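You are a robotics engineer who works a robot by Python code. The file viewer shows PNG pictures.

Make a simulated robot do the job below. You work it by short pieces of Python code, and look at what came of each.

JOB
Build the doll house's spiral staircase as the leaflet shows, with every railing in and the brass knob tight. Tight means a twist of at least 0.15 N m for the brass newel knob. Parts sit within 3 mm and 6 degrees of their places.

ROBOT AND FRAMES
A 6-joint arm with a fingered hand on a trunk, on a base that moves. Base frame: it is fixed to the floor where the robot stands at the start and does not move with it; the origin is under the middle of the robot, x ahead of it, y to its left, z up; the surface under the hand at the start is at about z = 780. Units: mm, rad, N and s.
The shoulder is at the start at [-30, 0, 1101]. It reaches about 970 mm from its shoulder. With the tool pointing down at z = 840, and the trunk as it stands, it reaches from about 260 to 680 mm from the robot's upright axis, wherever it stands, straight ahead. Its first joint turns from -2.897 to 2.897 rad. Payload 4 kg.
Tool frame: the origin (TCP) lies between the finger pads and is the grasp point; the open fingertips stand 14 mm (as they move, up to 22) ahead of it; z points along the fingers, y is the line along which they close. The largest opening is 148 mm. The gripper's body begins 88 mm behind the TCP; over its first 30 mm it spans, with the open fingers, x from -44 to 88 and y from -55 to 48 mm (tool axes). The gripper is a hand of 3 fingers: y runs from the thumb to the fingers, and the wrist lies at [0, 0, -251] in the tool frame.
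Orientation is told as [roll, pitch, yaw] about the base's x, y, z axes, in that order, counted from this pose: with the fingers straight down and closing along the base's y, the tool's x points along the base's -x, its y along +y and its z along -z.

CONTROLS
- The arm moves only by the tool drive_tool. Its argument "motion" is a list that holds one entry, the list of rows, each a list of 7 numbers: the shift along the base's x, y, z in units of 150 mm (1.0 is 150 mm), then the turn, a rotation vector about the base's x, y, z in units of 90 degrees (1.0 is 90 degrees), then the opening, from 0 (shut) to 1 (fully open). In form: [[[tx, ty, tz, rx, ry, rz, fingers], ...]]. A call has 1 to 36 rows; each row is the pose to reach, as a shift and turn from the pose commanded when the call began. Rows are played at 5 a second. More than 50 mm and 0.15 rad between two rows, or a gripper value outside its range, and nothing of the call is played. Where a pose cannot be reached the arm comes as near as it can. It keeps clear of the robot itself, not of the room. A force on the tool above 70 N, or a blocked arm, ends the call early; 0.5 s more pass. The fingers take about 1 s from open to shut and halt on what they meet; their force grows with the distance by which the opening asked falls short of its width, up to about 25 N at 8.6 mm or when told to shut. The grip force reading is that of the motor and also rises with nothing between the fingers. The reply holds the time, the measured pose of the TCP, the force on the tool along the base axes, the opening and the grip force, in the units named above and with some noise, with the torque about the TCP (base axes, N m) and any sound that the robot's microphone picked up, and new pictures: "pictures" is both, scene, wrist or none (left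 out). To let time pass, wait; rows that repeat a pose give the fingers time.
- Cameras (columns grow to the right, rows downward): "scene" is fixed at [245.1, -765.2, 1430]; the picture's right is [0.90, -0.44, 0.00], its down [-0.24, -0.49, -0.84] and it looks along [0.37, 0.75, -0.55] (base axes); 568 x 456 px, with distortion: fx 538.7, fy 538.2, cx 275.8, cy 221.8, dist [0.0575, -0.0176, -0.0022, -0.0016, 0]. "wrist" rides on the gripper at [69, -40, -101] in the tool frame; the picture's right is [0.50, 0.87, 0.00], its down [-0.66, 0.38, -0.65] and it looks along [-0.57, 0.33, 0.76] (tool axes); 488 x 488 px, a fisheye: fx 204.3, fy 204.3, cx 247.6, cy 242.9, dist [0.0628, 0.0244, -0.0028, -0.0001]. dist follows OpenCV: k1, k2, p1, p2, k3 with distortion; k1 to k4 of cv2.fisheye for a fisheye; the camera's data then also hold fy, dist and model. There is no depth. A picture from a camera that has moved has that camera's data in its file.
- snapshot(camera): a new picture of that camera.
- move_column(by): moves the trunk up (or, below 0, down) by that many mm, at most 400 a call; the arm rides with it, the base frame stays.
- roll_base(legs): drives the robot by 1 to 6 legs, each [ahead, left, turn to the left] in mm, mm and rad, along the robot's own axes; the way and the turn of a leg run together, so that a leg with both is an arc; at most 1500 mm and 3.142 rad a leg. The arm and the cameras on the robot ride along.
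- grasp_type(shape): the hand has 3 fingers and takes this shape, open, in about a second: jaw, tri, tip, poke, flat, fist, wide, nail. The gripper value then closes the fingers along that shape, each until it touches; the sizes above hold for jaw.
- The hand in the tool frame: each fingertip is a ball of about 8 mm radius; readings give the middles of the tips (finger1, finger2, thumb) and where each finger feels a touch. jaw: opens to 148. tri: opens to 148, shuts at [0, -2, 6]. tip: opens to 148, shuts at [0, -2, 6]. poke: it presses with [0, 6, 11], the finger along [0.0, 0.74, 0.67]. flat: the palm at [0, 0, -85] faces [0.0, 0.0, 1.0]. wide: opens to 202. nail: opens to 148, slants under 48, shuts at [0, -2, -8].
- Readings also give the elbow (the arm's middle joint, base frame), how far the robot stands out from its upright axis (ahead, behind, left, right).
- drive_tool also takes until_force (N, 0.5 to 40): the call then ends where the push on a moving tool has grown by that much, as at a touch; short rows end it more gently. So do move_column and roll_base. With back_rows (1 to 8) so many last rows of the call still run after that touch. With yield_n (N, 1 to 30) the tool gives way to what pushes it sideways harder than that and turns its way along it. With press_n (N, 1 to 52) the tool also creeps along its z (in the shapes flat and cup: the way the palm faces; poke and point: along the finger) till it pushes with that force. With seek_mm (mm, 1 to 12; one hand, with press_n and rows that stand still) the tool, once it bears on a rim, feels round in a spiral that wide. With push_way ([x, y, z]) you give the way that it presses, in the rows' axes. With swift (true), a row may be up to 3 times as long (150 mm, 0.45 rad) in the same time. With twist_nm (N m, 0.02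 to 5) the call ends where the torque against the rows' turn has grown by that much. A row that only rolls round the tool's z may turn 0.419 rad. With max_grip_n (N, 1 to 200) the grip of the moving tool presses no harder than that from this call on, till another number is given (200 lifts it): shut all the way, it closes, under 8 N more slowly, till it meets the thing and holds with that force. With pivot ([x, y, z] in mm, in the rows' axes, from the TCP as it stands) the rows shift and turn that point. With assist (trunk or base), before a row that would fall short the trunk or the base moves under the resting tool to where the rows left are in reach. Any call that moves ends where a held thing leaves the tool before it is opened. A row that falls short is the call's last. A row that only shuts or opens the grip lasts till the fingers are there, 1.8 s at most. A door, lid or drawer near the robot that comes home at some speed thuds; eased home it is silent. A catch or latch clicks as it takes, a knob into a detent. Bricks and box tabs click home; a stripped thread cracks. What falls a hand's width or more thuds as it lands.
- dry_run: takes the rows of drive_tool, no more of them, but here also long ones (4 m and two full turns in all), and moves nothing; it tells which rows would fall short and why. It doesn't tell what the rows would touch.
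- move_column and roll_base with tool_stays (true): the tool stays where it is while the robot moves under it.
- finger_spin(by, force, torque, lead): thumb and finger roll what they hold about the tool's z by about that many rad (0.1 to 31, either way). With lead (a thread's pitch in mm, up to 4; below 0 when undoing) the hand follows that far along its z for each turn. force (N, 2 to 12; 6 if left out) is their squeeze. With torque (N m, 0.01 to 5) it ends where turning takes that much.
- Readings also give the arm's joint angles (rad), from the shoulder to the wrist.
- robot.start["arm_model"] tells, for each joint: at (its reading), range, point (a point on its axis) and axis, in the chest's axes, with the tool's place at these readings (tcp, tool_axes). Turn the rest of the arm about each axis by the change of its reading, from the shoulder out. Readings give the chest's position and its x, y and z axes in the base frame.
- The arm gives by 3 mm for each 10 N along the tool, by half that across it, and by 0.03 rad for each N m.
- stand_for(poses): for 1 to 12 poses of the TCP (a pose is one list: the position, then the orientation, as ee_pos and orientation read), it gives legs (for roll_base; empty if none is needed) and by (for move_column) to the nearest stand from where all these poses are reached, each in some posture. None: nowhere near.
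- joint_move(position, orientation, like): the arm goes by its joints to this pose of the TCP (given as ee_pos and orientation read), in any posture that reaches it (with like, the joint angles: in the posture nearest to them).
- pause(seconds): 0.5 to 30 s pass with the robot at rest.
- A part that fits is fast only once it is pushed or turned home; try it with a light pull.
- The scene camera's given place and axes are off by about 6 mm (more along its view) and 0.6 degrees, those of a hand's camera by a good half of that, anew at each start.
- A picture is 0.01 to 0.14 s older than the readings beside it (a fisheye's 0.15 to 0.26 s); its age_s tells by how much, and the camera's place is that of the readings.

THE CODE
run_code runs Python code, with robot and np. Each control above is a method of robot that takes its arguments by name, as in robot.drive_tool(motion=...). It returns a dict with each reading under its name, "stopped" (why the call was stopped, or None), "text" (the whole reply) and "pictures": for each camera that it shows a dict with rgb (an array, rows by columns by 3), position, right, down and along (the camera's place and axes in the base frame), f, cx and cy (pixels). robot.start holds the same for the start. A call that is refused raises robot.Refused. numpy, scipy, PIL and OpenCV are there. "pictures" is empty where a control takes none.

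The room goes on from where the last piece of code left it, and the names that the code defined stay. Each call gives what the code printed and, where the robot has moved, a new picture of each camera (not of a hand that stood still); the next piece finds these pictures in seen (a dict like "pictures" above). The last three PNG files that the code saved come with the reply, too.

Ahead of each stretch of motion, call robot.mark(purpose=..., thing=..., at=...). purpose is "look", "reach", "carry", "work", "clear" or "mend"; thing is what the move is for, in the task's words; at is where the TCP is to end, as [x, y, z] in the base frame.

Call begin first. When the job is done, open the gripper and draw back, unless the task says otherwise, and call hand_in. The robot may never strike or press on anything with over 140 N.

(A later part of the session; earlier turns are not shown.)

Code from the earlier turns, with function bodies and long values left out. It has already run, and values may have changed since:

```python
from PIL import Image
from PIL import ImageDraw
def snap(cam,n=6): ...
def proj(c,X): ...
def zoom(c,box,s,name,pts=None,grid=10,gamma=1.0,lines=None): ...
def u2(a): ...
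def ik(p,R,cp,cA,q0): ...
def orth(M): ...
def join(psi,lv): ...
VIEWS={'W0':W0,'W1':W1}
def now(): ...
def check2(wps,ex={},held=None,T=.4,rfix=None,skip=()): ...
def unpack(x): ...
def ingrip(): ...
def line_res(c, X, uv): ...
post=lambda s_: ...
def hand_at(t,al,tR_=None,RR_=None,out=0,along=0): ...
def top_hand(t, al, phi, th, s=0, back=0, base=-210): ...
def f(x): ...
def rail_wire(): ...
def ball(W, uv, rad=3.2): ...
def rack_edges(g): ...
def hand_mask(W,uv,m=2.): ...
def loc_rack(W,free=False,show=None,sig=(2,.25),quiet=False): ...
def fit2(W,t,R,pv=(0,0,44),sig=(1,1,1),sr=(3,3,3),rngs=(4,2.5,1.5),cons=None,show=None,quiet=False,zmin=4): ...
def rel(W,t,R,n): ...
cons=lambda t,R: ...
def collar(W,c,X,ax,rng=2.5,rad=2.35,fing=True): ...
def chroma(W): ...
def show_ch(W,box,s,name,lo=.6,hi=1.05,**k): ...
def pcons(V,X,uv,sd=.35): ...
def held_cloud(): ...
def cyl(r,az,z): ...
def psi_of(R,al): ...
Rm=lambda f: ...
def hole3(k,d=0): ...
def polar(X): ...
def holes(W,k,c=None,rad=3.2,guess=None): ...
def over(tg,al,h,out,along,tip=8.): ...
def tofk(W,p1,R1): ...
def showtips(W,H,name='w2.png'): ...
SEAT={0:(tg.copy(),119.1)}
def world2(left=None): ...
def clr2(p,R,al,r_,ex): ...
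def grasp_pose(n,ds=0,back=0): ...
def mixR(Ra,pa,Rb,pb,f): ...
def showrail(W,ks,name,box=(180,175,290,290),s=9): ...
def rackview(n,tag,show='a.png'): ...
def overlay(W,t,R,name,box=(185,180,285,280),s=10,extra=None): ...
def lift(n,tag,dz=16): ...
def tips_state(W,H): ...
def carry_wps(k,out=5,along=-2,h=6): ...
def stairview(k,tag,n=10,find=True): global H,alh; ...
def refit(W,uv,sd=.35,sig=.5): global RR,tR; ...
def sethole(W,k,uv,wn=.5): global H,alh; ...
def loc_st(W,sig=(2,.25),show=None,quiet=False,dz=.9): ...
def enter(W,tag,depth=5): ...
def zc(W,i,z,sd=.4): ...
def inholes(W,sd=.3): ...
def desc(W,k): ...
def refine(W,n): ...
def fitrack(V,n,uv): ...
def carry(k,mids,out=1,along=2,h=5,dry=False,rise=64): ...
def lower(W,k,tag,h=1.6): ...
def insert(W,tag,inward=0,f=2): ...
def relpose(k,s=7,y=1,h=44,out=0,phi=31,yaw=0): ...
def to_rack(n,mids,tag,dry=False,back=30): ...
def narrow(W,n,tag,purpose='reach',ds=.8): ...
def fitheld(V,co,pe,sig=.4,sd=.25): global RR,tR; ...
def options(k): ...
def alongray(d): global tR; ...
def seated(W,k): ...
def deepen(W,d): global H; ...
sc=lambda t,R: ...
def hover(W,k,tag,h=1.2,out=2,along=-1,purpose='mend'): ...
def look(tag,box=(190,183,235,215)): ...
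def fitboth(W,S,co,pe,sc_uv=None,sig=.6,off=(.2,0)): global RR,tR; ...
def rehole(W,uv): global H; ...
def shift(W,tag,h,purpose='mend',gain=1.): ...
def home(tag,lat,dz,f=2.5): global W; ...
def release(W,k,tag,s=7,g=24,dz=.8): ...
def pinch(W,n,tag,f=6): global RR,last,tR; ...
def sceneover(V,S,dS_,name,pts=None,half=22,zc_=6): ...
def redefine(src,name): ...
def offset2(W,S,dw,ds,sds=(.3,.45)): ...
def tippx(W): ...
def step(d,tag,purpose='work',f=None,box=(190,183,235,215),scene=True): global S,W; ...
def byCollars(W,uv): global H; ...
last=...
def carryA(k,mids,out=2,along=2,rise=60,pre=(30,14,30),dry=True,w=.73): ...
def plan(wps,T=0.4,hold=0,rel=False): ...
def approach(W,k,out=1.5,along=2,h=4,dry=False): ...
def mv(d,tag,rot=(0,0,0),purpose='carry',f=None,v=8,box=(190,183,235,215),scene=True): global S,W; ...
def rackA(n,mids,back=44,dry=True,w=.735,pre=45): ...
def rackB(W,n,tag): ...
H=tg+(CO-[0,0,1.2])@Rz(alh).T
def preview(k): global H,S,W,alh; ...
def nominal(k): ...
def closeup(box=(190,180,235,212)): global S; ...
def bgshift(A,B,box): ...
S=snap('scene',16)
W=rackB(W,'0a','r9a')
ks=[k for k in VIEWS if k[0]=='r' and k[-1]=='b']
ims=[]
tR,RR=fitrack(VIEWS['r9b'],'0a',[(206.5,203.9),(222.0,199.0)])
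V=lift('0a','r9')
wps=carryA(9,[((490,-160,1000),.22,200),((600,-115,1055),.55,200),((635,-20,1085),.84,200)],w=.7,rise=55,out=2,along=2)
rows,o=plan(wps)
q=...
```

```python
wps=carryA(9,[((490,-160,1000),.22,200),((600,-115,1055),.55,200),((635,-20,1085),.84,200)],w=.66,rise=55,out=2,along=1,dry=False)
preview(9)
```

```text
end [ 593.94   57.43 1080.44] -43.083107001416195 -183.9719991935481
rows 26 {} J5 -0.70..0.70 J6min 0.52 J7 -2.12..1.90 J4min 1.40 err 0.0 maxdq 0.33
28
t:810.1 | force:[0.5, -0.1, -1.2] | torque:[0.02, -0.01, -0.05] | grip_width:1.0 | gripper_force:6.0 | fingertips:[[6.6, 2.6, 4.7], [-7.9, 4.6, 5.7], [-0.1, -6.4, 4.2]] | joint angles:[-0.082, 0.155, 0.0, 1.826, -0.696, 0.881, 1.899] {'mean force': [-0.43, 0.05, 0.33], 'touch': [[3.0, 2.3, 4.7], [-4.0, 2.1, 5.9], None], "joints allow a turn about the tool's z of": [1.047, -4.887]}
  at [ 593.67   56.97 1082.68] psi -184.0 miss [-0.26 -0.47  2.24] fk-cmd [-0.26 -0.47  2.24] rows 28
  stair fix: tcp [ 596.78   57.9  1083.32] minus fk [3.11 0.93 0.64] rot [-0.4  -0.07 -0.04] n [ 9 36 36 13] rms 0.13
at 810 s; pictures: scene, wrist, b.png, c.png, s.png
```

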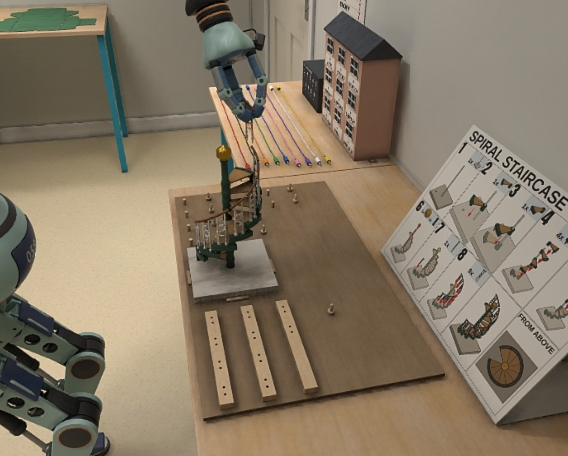

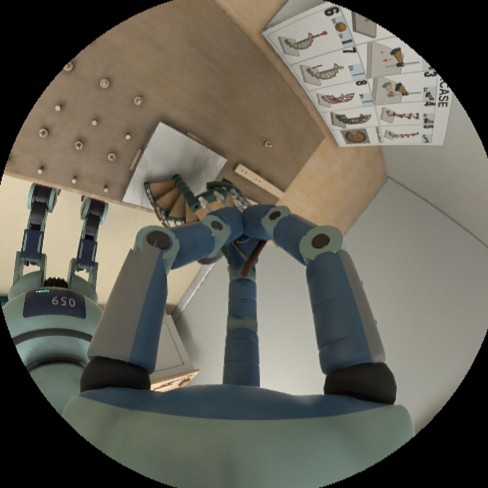

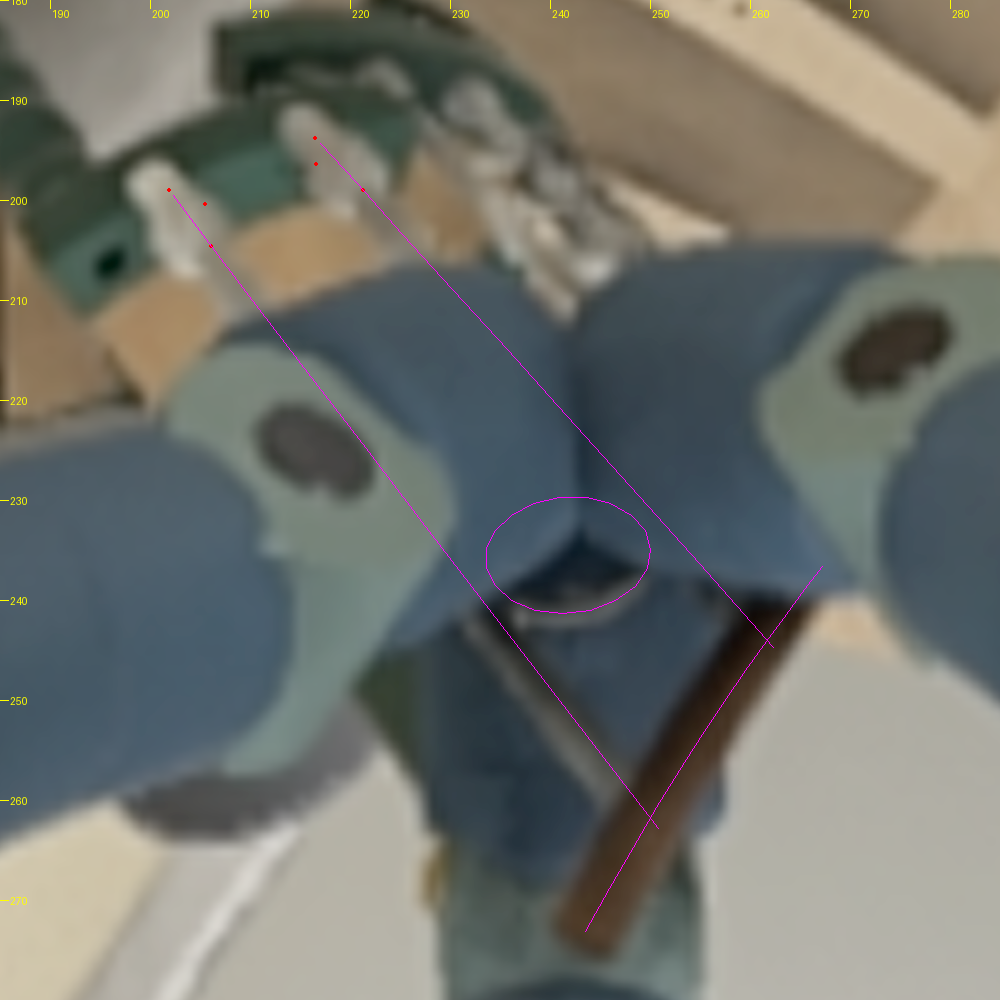

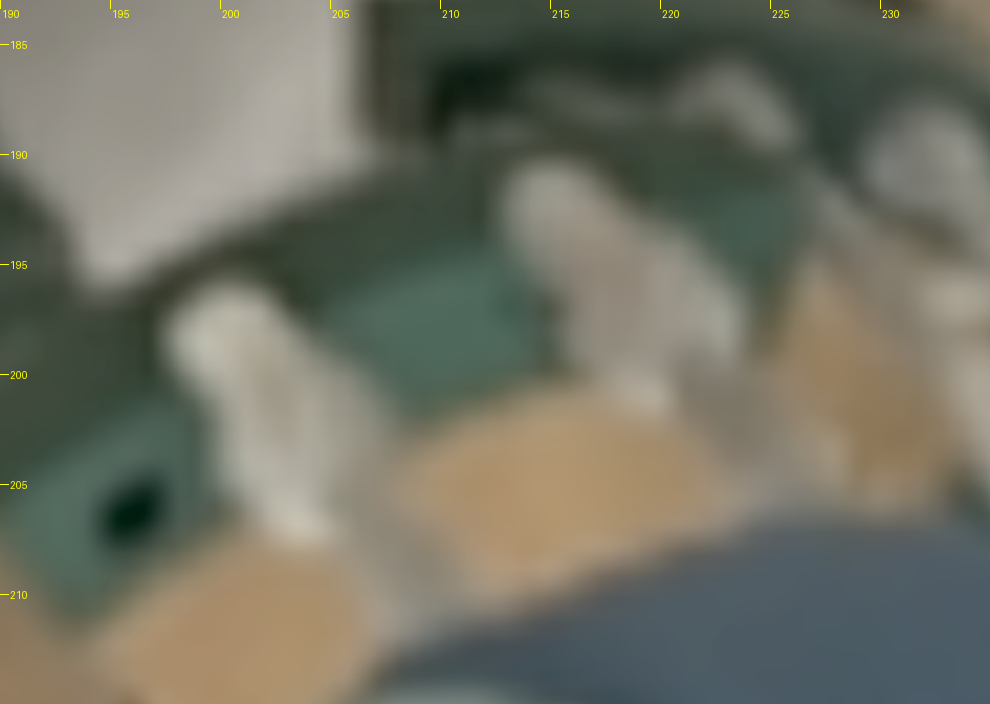

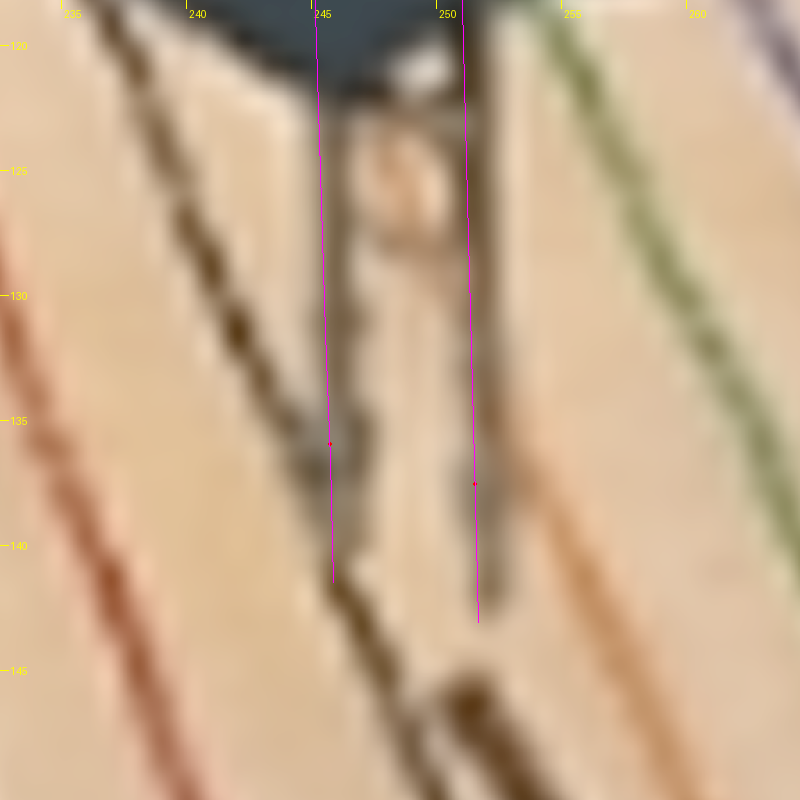

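```python
t00=tR.copy()
fitboth(W,S,[(203.9,203.5),(219.5,197.6)],[(200.1,198.2),(215.2,192.6)],sig=1.,sc_uv=[(245.9,141.3),(251.9,142.8)],off=(.2,0));print(tR-t00);ingrip();options(9)
W2=approach(W,9,out=1.5,along=1,h=4)
if W2: W=W2;closeup()
```

```text
fit d [-0.06  0.66 -0.35  0.58 -1.75  1.16] sd [0.56 0.21 0.43 0.17 0.41 1.08] foot sd [0.35 0.2  0.41] n 11 [False  True] 2 cost 8.0 w 1.96
  tips-holes (out,along,up) [[31.37, 15.3, 36.68], [31.68, 15.3, 36.79]] lean out -0.2 along 0.5
[ 0.43 -1.6  -0.4 ]
  tips [[10.3, -6.6, 47.6], [-3.1, -0.9, 45.2], [9.5, 3.4, 42.4]] touch [[7.4, -4.5, 46.9], [1.5, -1.3, 44.5], None]
  foot [ 588.41   52.28 1033.53] yaw 30.5 lean out 0.2 along 0.4
-1 0 {'R8': (0.9, 1)} -574.9 [ 6.93 30.6 ] [-0.75  0.73  1.96]
1 0 {'R8': (2.9, 1)} -574.3 [ 8.64 30.6 ] [-0.76  0.77  1.95]
1 2 {'R8': (3.8, 1)} -574.4 [ 8.63 32.58] [-0.82  0.76  2.03]
3 2 {'R8': (5.7, 1)} -573.9 [10.3  32.58] [-0.83  0.8   2.02]
rows 6 {'R8': (5.5, 5.0, 219), 's9': (0.5, 5.0, 177)} J5 -0.77..-0.71 J6min 0.80 J7 1.91..1.96 J4min 1.83 err 0.0 maxdq 0.02
t:811.8 | force:[0.7, -0.4, 0.5] | torque:[0.0, 0.01, -0.01] | grip_width:1.0 | gripper_force:6.0 | fingertips:[[6.6, 2.6, 4.7], [-7.9, 4.6, 5.7], [-0.1, -6.4, 4.2]] | joint angles:[-0.026, 0.183, 0.0, 1.899, -0.768, 0.805, 1.957] {'mean force': [0.22, 0.28, 0.06], 'touch': [[3.7, 2.0, 5.1], [-4.1, 2.2, 5.9], None], "joints allow a turn about the tool's z of": [1.047, -4.887]}
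  at [ 575.17   29.91 1049.58] psi -184.8 miss [ 0.45  0.55 -0.29] fk-cmd [0.24 0.18 1.5 ] rows 8
  stair fix: tcp [ 577.87   30.74 1050.35] minus fk [2.7  0.83 0.78] rot [-0.28 -0.05 -0.  ] n [ 7 36 36 12] rms 0.16
  holes 9 [[56.49, -355.21], [56.34, -368.3]] sep 12.86 al 389.0
  tips-holes (out,along,up) [[0.15, -0.1, 3.9], [0.28, -0.15, 4.11]] lean out 1.6 along 0.9
scene tips [[242.27, 166.21], [248.06, 168.02]] holes [[242.24, 168.18], [247.97, 170.12]] wrist holes [[197.67, 195.08], [211.93, 189.65]]
at 812 s; pictures: scene, wrist, b.png, s.png, c.png
```

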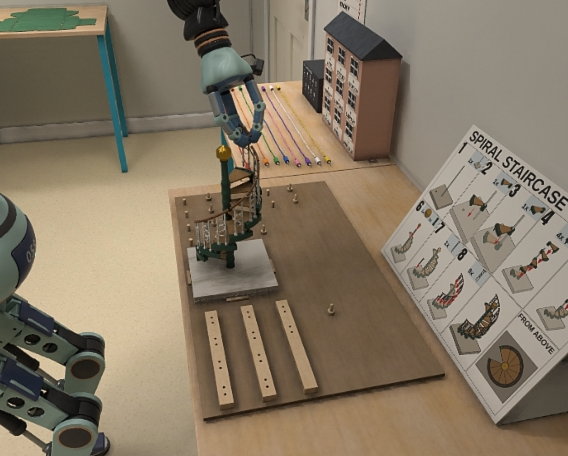

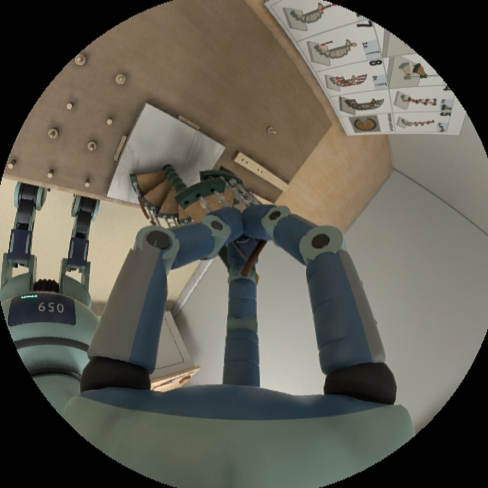

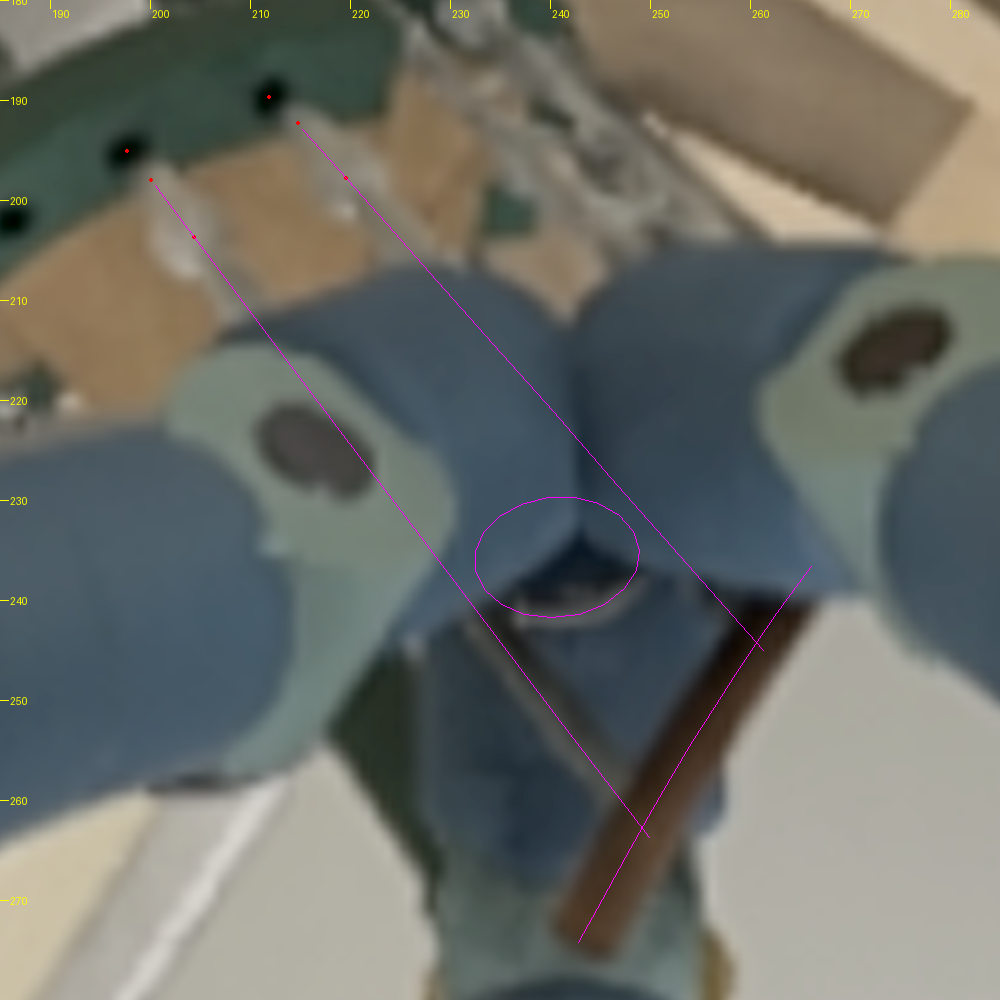

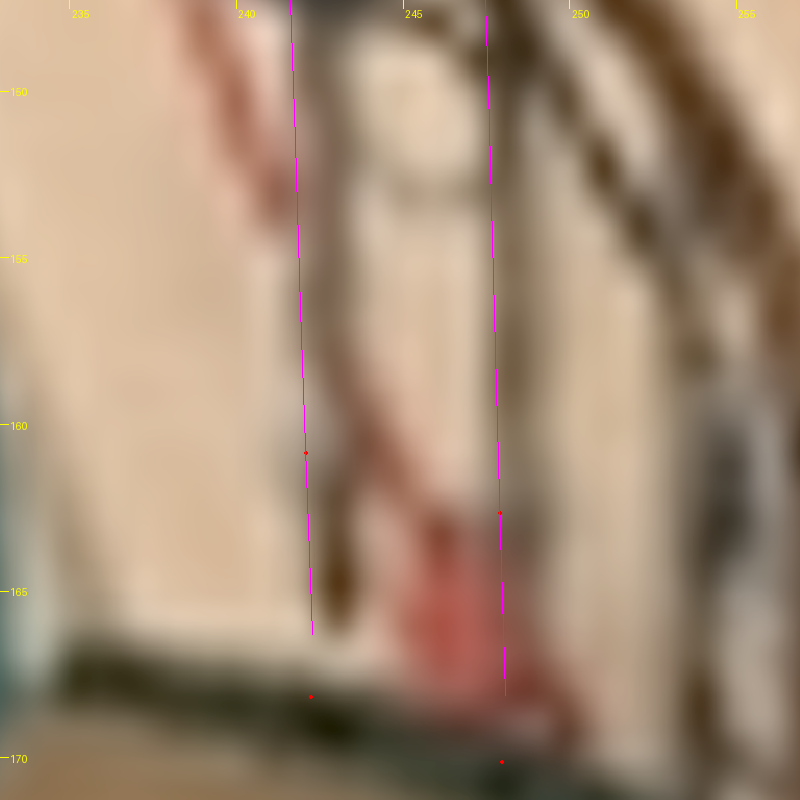

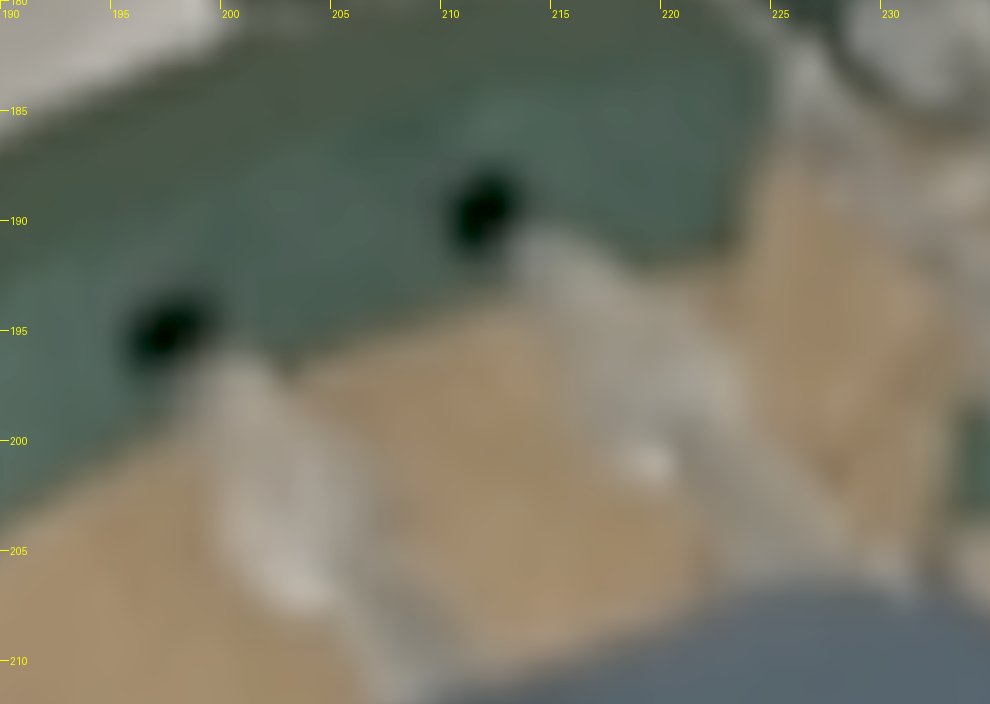

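```python
rehole(W,[(197.8,195.2),(212.1,189.8)]);V=W;alongray(.4);e=tips_state(W,H).mean(0)
mv(np.array([.45,.1,.9])-e,'k9b',v=10,box=(190,182,235,214));zoom(W,(192,184,228,208),27,'a.png',gamma=.55,grid=2);print(proj(W['cw'],H))
```

```text
tips-holes (out,along,up) [[0.57, 0.11, 4.2], [0.7, 0.06, 4.41]] lean out 1.6 along 0.9
  at [ 575.1    29.63 1046.05] psi -184.9 miss [ 0.1  -0.21 -0.12] fk-cmd [ 0.29 -0.07  1.08] rows 5
  stair fix: tcp [ 578.02   31.32 1046.78] minus fk [2.92 1.69 0.73] rot [-0.32 -0.02  0.05] n [ 8 36 36 12] rms 0.13
  tips-holes (out,along,up) [[1.01, 0.5, 0.63], [1.13, 0.46, 0.84]] lean out 1.6 along 1.0
[[3.2, 1.5, 5.0], [-3.8, 1.9, 4.8], None] 1.3 [0.0, 0.0, 0.2] [-0.37 -0.42]
[[200.02 197.63]
 [214.4  192.09]]
at 813 s; pictures: scene, wrist, c.png, s.png, a.png
```

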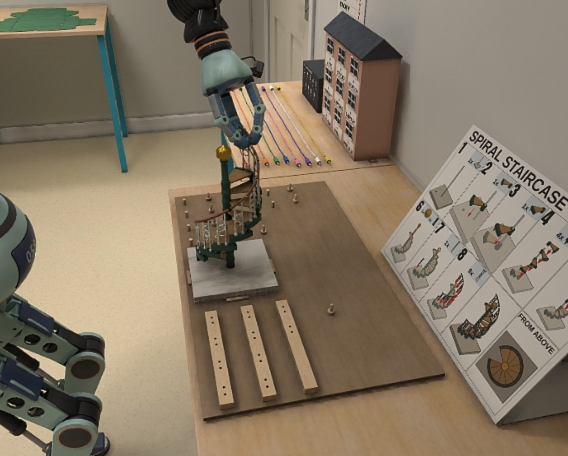

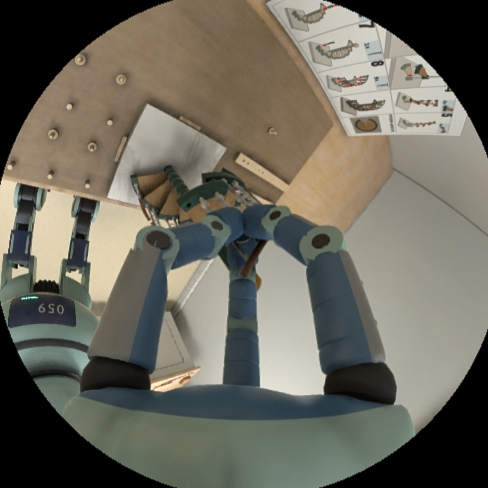

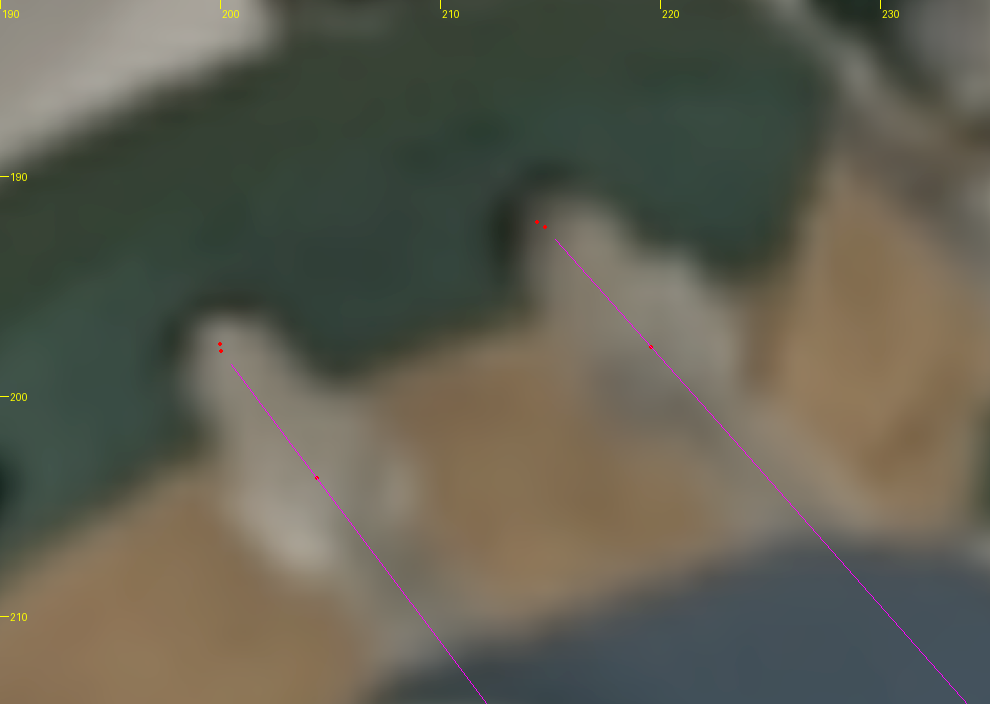

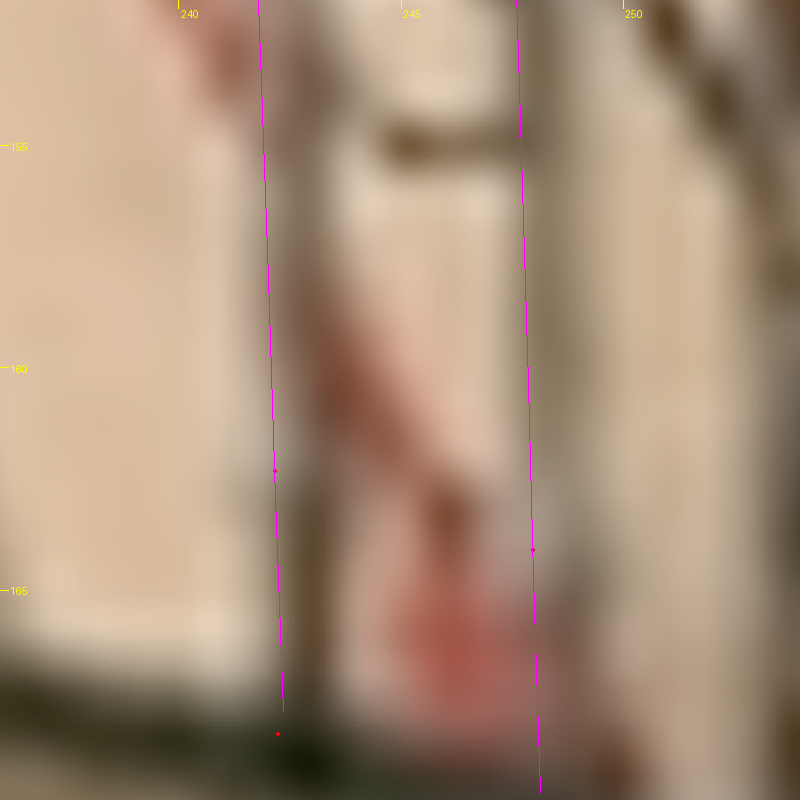

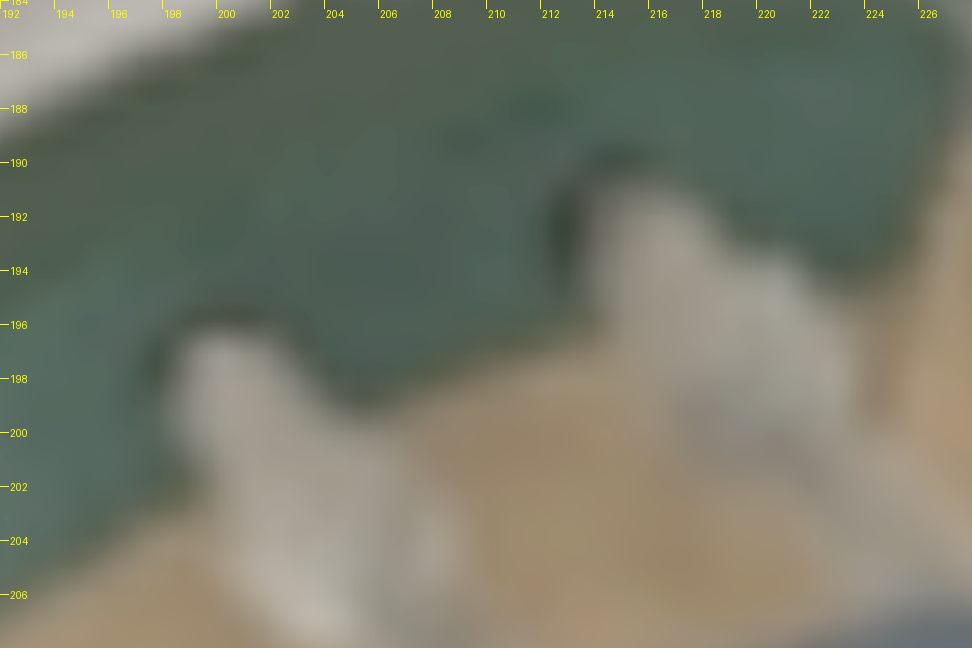

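```python
rehole(W,[(200.2,197.8),(214.6,192.2)]);refit(W,[(200.6,198.5),(215.7,193.0)],sig=.2);e=tips_state(W,H).mean(0)
mv([-.65,-.15,-1.9],'k9c',purpose='work',f=2.2,box=(190,182,235,214));zoom(W,(192,184,228,208),27,'a.png',gamma=.55,grid=2);print(proj(W['cw'],H))
```

```text
fit d [ 0.04 -0.21  0.03 -0.21  0.91  0.51] sd [0.17 0.11 0.13 0.19 0.26 1.11] foot sd [0.22 0.2  0.13] n 11 [False  True] 1 cost 3.7 w 1.94
  tips-holes (out,along,up) [[0.37, 0.23, 0.67], [0.61, 0.19, 0.93]] lean out 2.5 along 1.2
  at [ 573.64   29.12 1043.03] psi -184.8 miss [-0.96 -0.06 -1.12] fk-cmd [-0.67 -0.13 -0.04] rows 5
  stair fix: tcp [ 577.15   30.65 1043.74] minus fk [3.5  1.53 0.71] rot [-0.31  0.01 -0.04] n [ 8 36 36 12] rms 0.13
  tips-holes (out,along,up) [[-0.75, 0.09, -2.36], [-0.51, 0.05, -2.11]] lean out 2.5 along 1.2
[[3.4, 1.7, 5.3], [-3.7, 2.7, 5.6], None] 1.3 [-1.0, -0.1, 0.0] [-1.08 -0.69]
[[201.27 198.6 ]
 [215.86 192.96]]
at 814 s; pictures: scene, wrist, c.png, s.png, a.png
```

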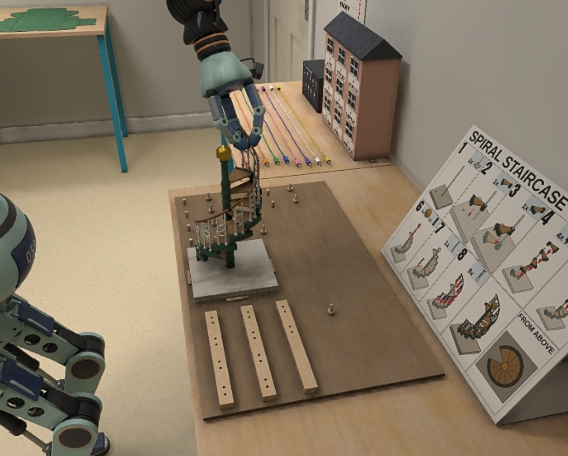

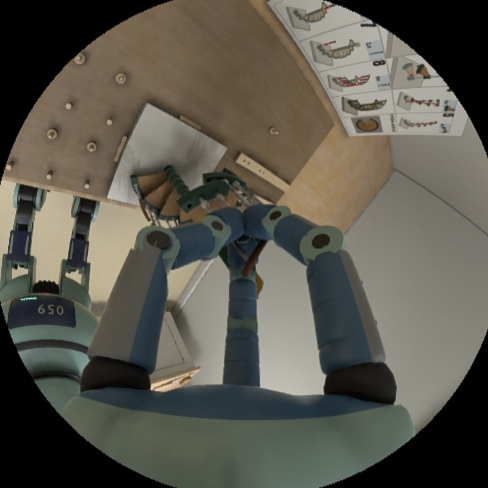

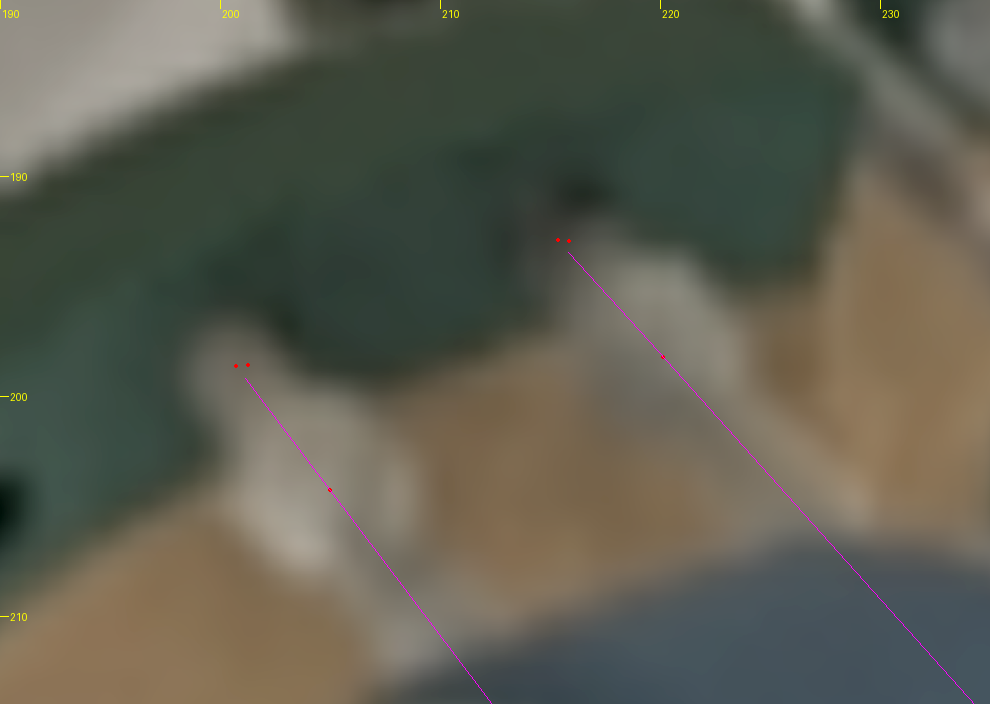

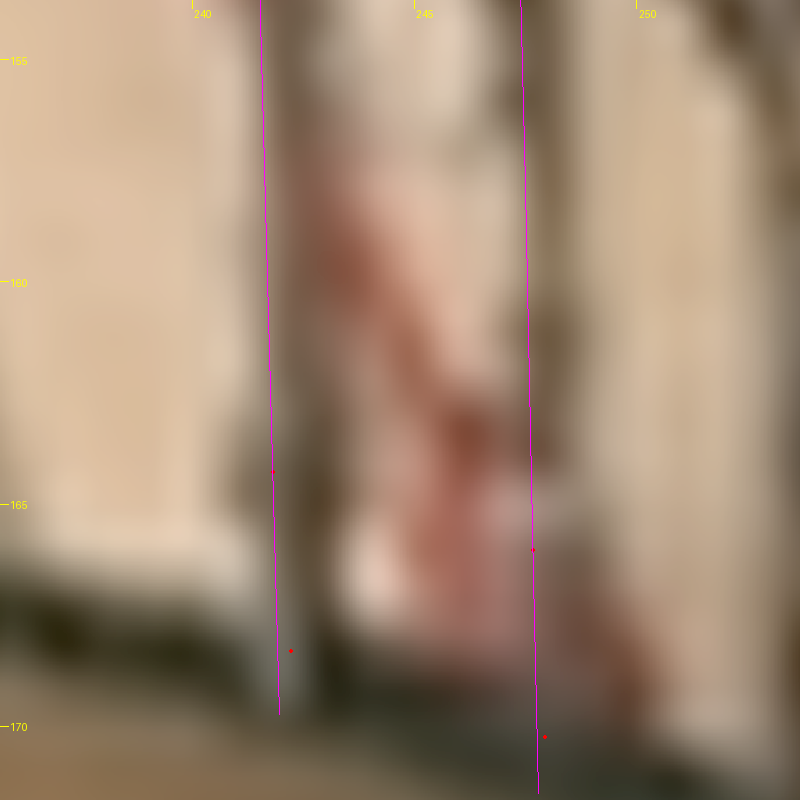

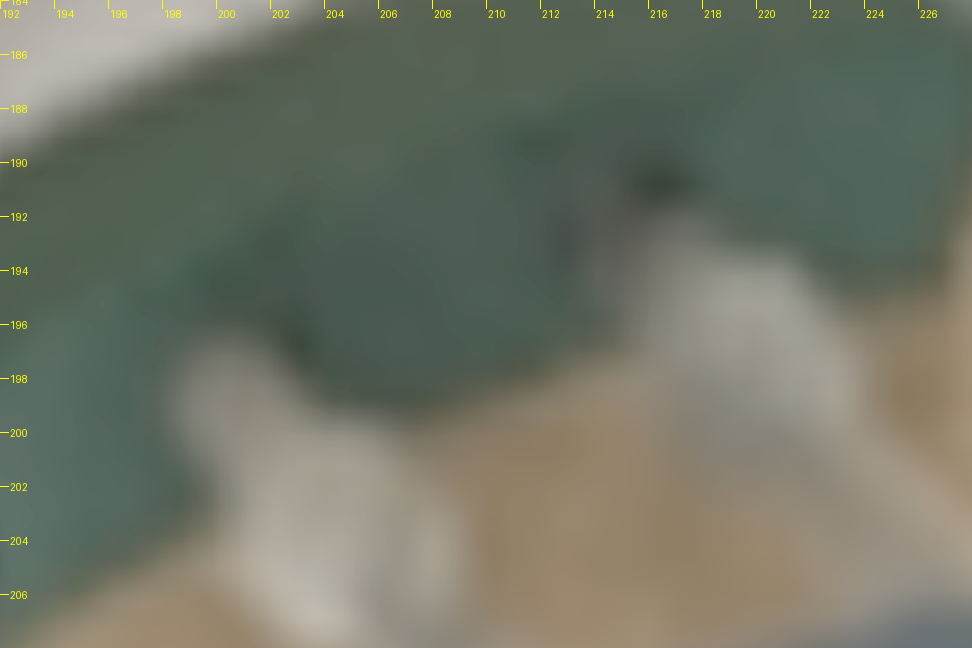

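```python
home('k9e',(.1,-.3),7.1,f=2.2);S=snap('scene',16);sceneover(W,S,np.zeros(3),'s.png',H,half=14)
```

```text
t:816.2 | force:[-0.6, 1.0, 0.4] | torque:[0.01, -0.02, 0.01] | grip_width:1.4 | gripper_force:5.3 | fingertips:[[6.6, 2.6, 4.7], [-7.9, 4.6, 5.7], [-0.1, -6.4, 4.2]] | joint angles:[-0.024, 0.204, 0.0, 1.916, -0.794, 0.777, 1.993] {'touch': [[2.9, 1.8, 5.4], [-4.3, 1.8, 6.2], None], "joints allow a turn about the tool's z of": [0.873, -4.887]}
  at [ 574.8    29.17 1035.09] psi -184.8 miss [0.92 0.26 0.66] fk-cmd [0.25 0.13 0.62] rows 9
  stair fix: tcp [ 578.1    30.56 1036.07] minus fk [3.3  1.39 0.98] rot [-0.24 -0.1  -0.03] n [ 9 36 36 12] rms 0.16
  tips-holes (out,along,up) [[-0.0, -0.48, -10.03], [0.23, -0.52, -9.77]] lean out 2.5 along 1.2
at 816 s; pictures: scene, wrist, b.png, c.png, s.png
```

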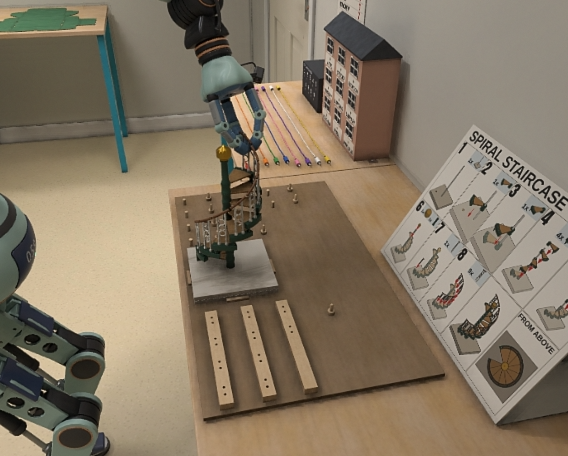

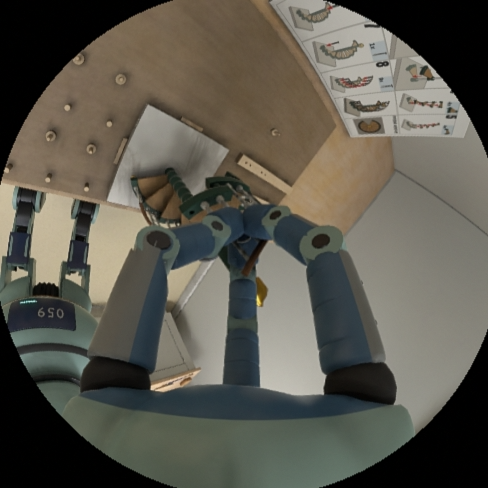

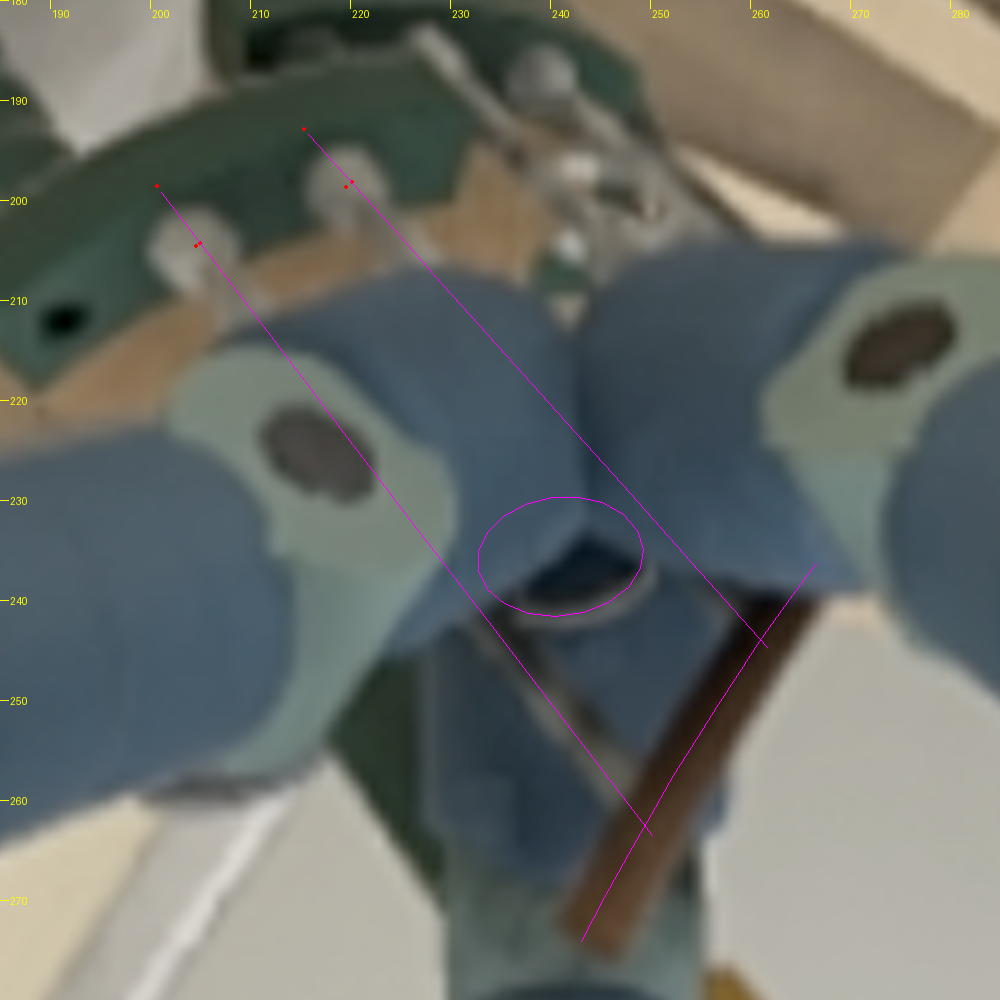

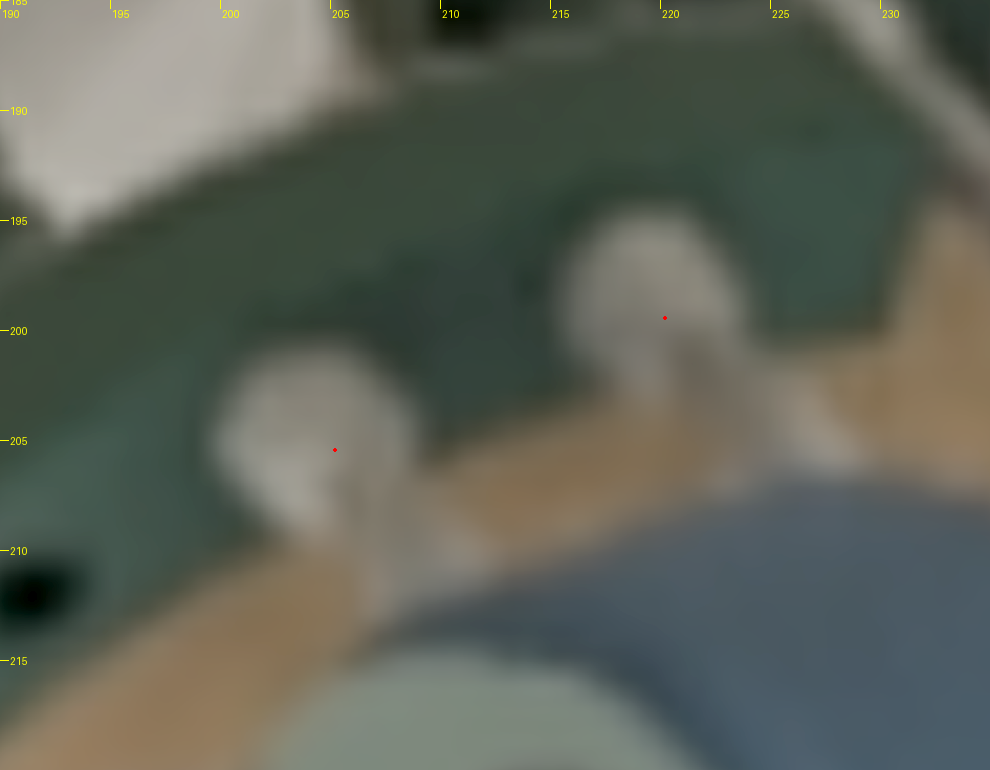

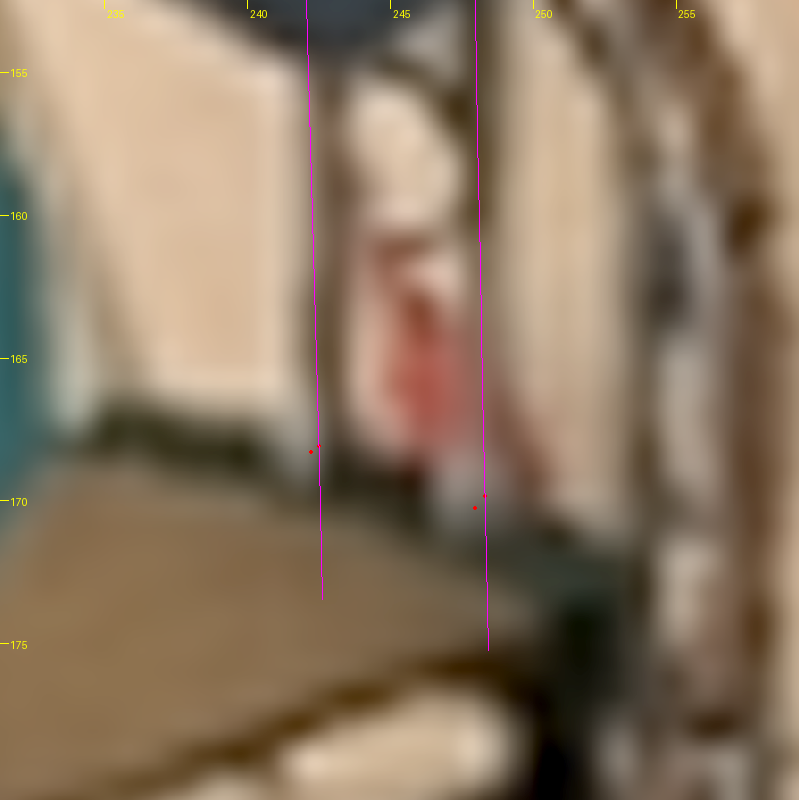

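```python
byCollars(W,[(204.3,205.0),(219.6,198.8)]);seated(W,9);W=release(W,9,'k9f')
```

```text
seat shift [0.79 0.55 0.  ]
  pinch [ 7.65 -0.75 44.52] axis [ 8.91 31.64] psi-al -213.703339018333
[{'R9': (3.4, 19)}, {'sknob': (8.0, 24), 'R8': (6.6, 1), 'R9': (5.5, 1)}]
  at [ 574.09   29.35 1035.35] psi -184.8 miss [-0.14  0.5  -0.54] fk-cmd [0.11 0.64 0.08] rows 9
  stair fix: tcp [ 576.94   30.78 1036.13] minus fk [2.86 1.43 0.79] rot [-0.27 -0.03  0.02] n [ 9 36 36 12] rms 0.13
  pinch [ 6.76  0.01 44.58] axis [ 8.81 31.63] psi-al -213.69080714786932
at 819 s; pictures: scene, wrist, a.png
```

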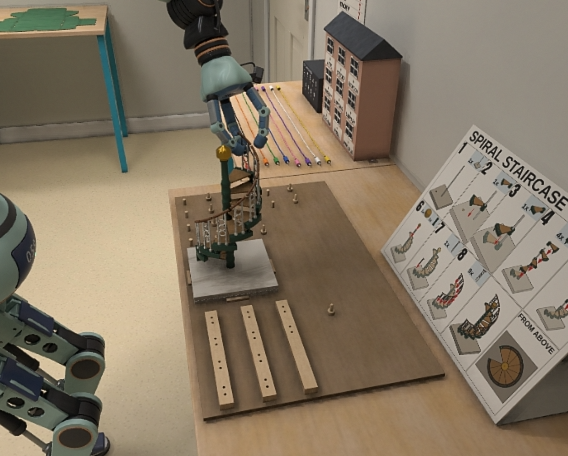

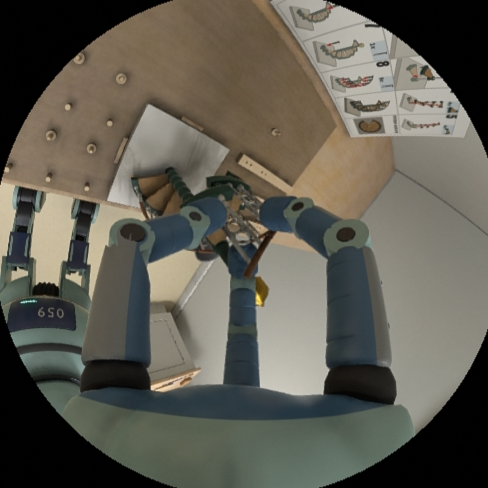

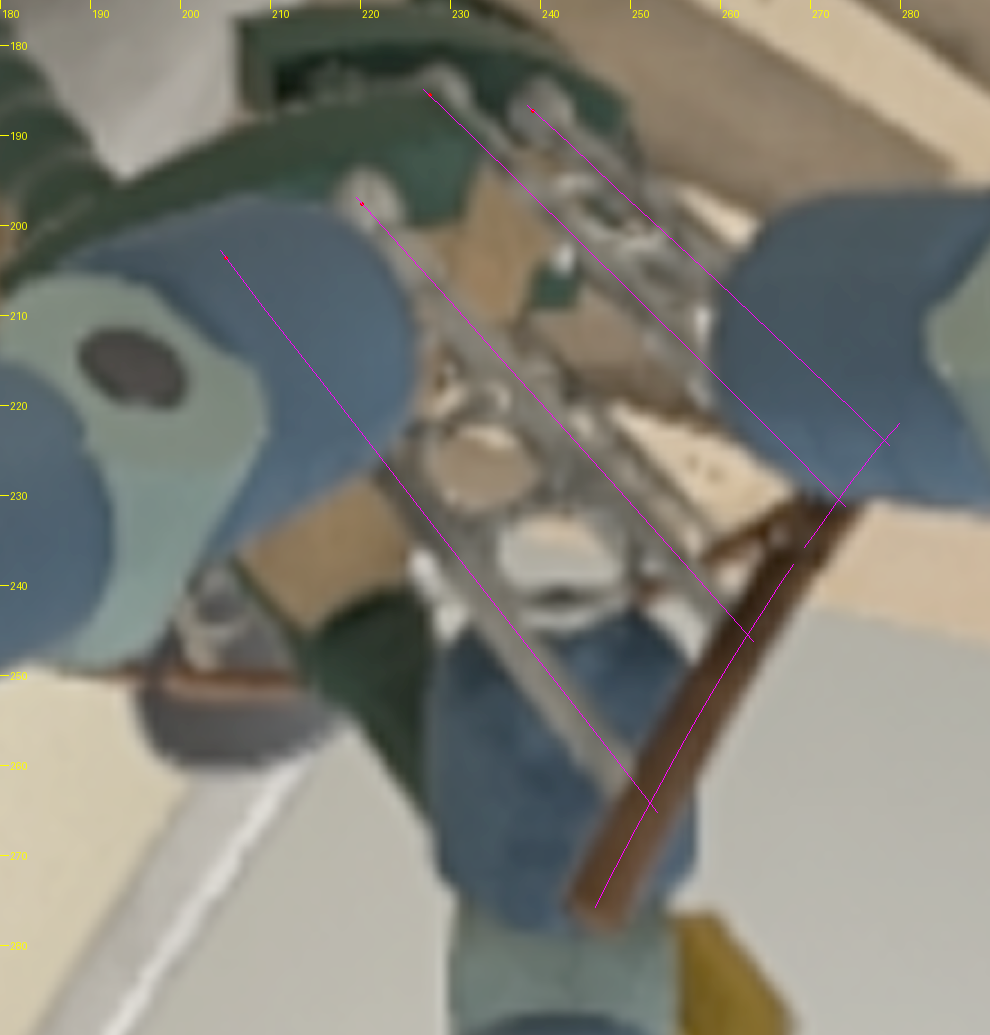

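```python
p,R=now();a=SEAT[9][1];d=-R[:,2];d=d-(d@u2(a)+.04)*u2(a)
wp=[dict(p=p+48*d,g=26,v=70),dict(p=p+48*d+[12,45,28],g=45,v=140),dict(p=np.array([600,165,1110.]),g=148,v=160)]
print(wp[0]['p']);res=check2(wp,world2());rows,o=plan(wp,hold=1,rel=True);print(robot.dry_run(motion=[rows])['text'])
```

```text
[ 560.23   50.41 1075.53]
rows 11 {'sknob': (8.5, 0.0, 24), 'R8': (5.5, 0.0, 1), 'R9': (3.5, 0.3, 1)} J5 -0.79..-0.71 J6min 0.78 J7 1.96..2.09 J4min 1.76 err 0.0 maxdq 0.06
every row is in reach
fingertips at the last pose, as now bent (base frame): [[619.0, 153.0, 1113.0], [584.0, 154.0, 1107.0], [605.0, 178.0, 1094.0]]
at 819 s; pictures: scene, wrist
```

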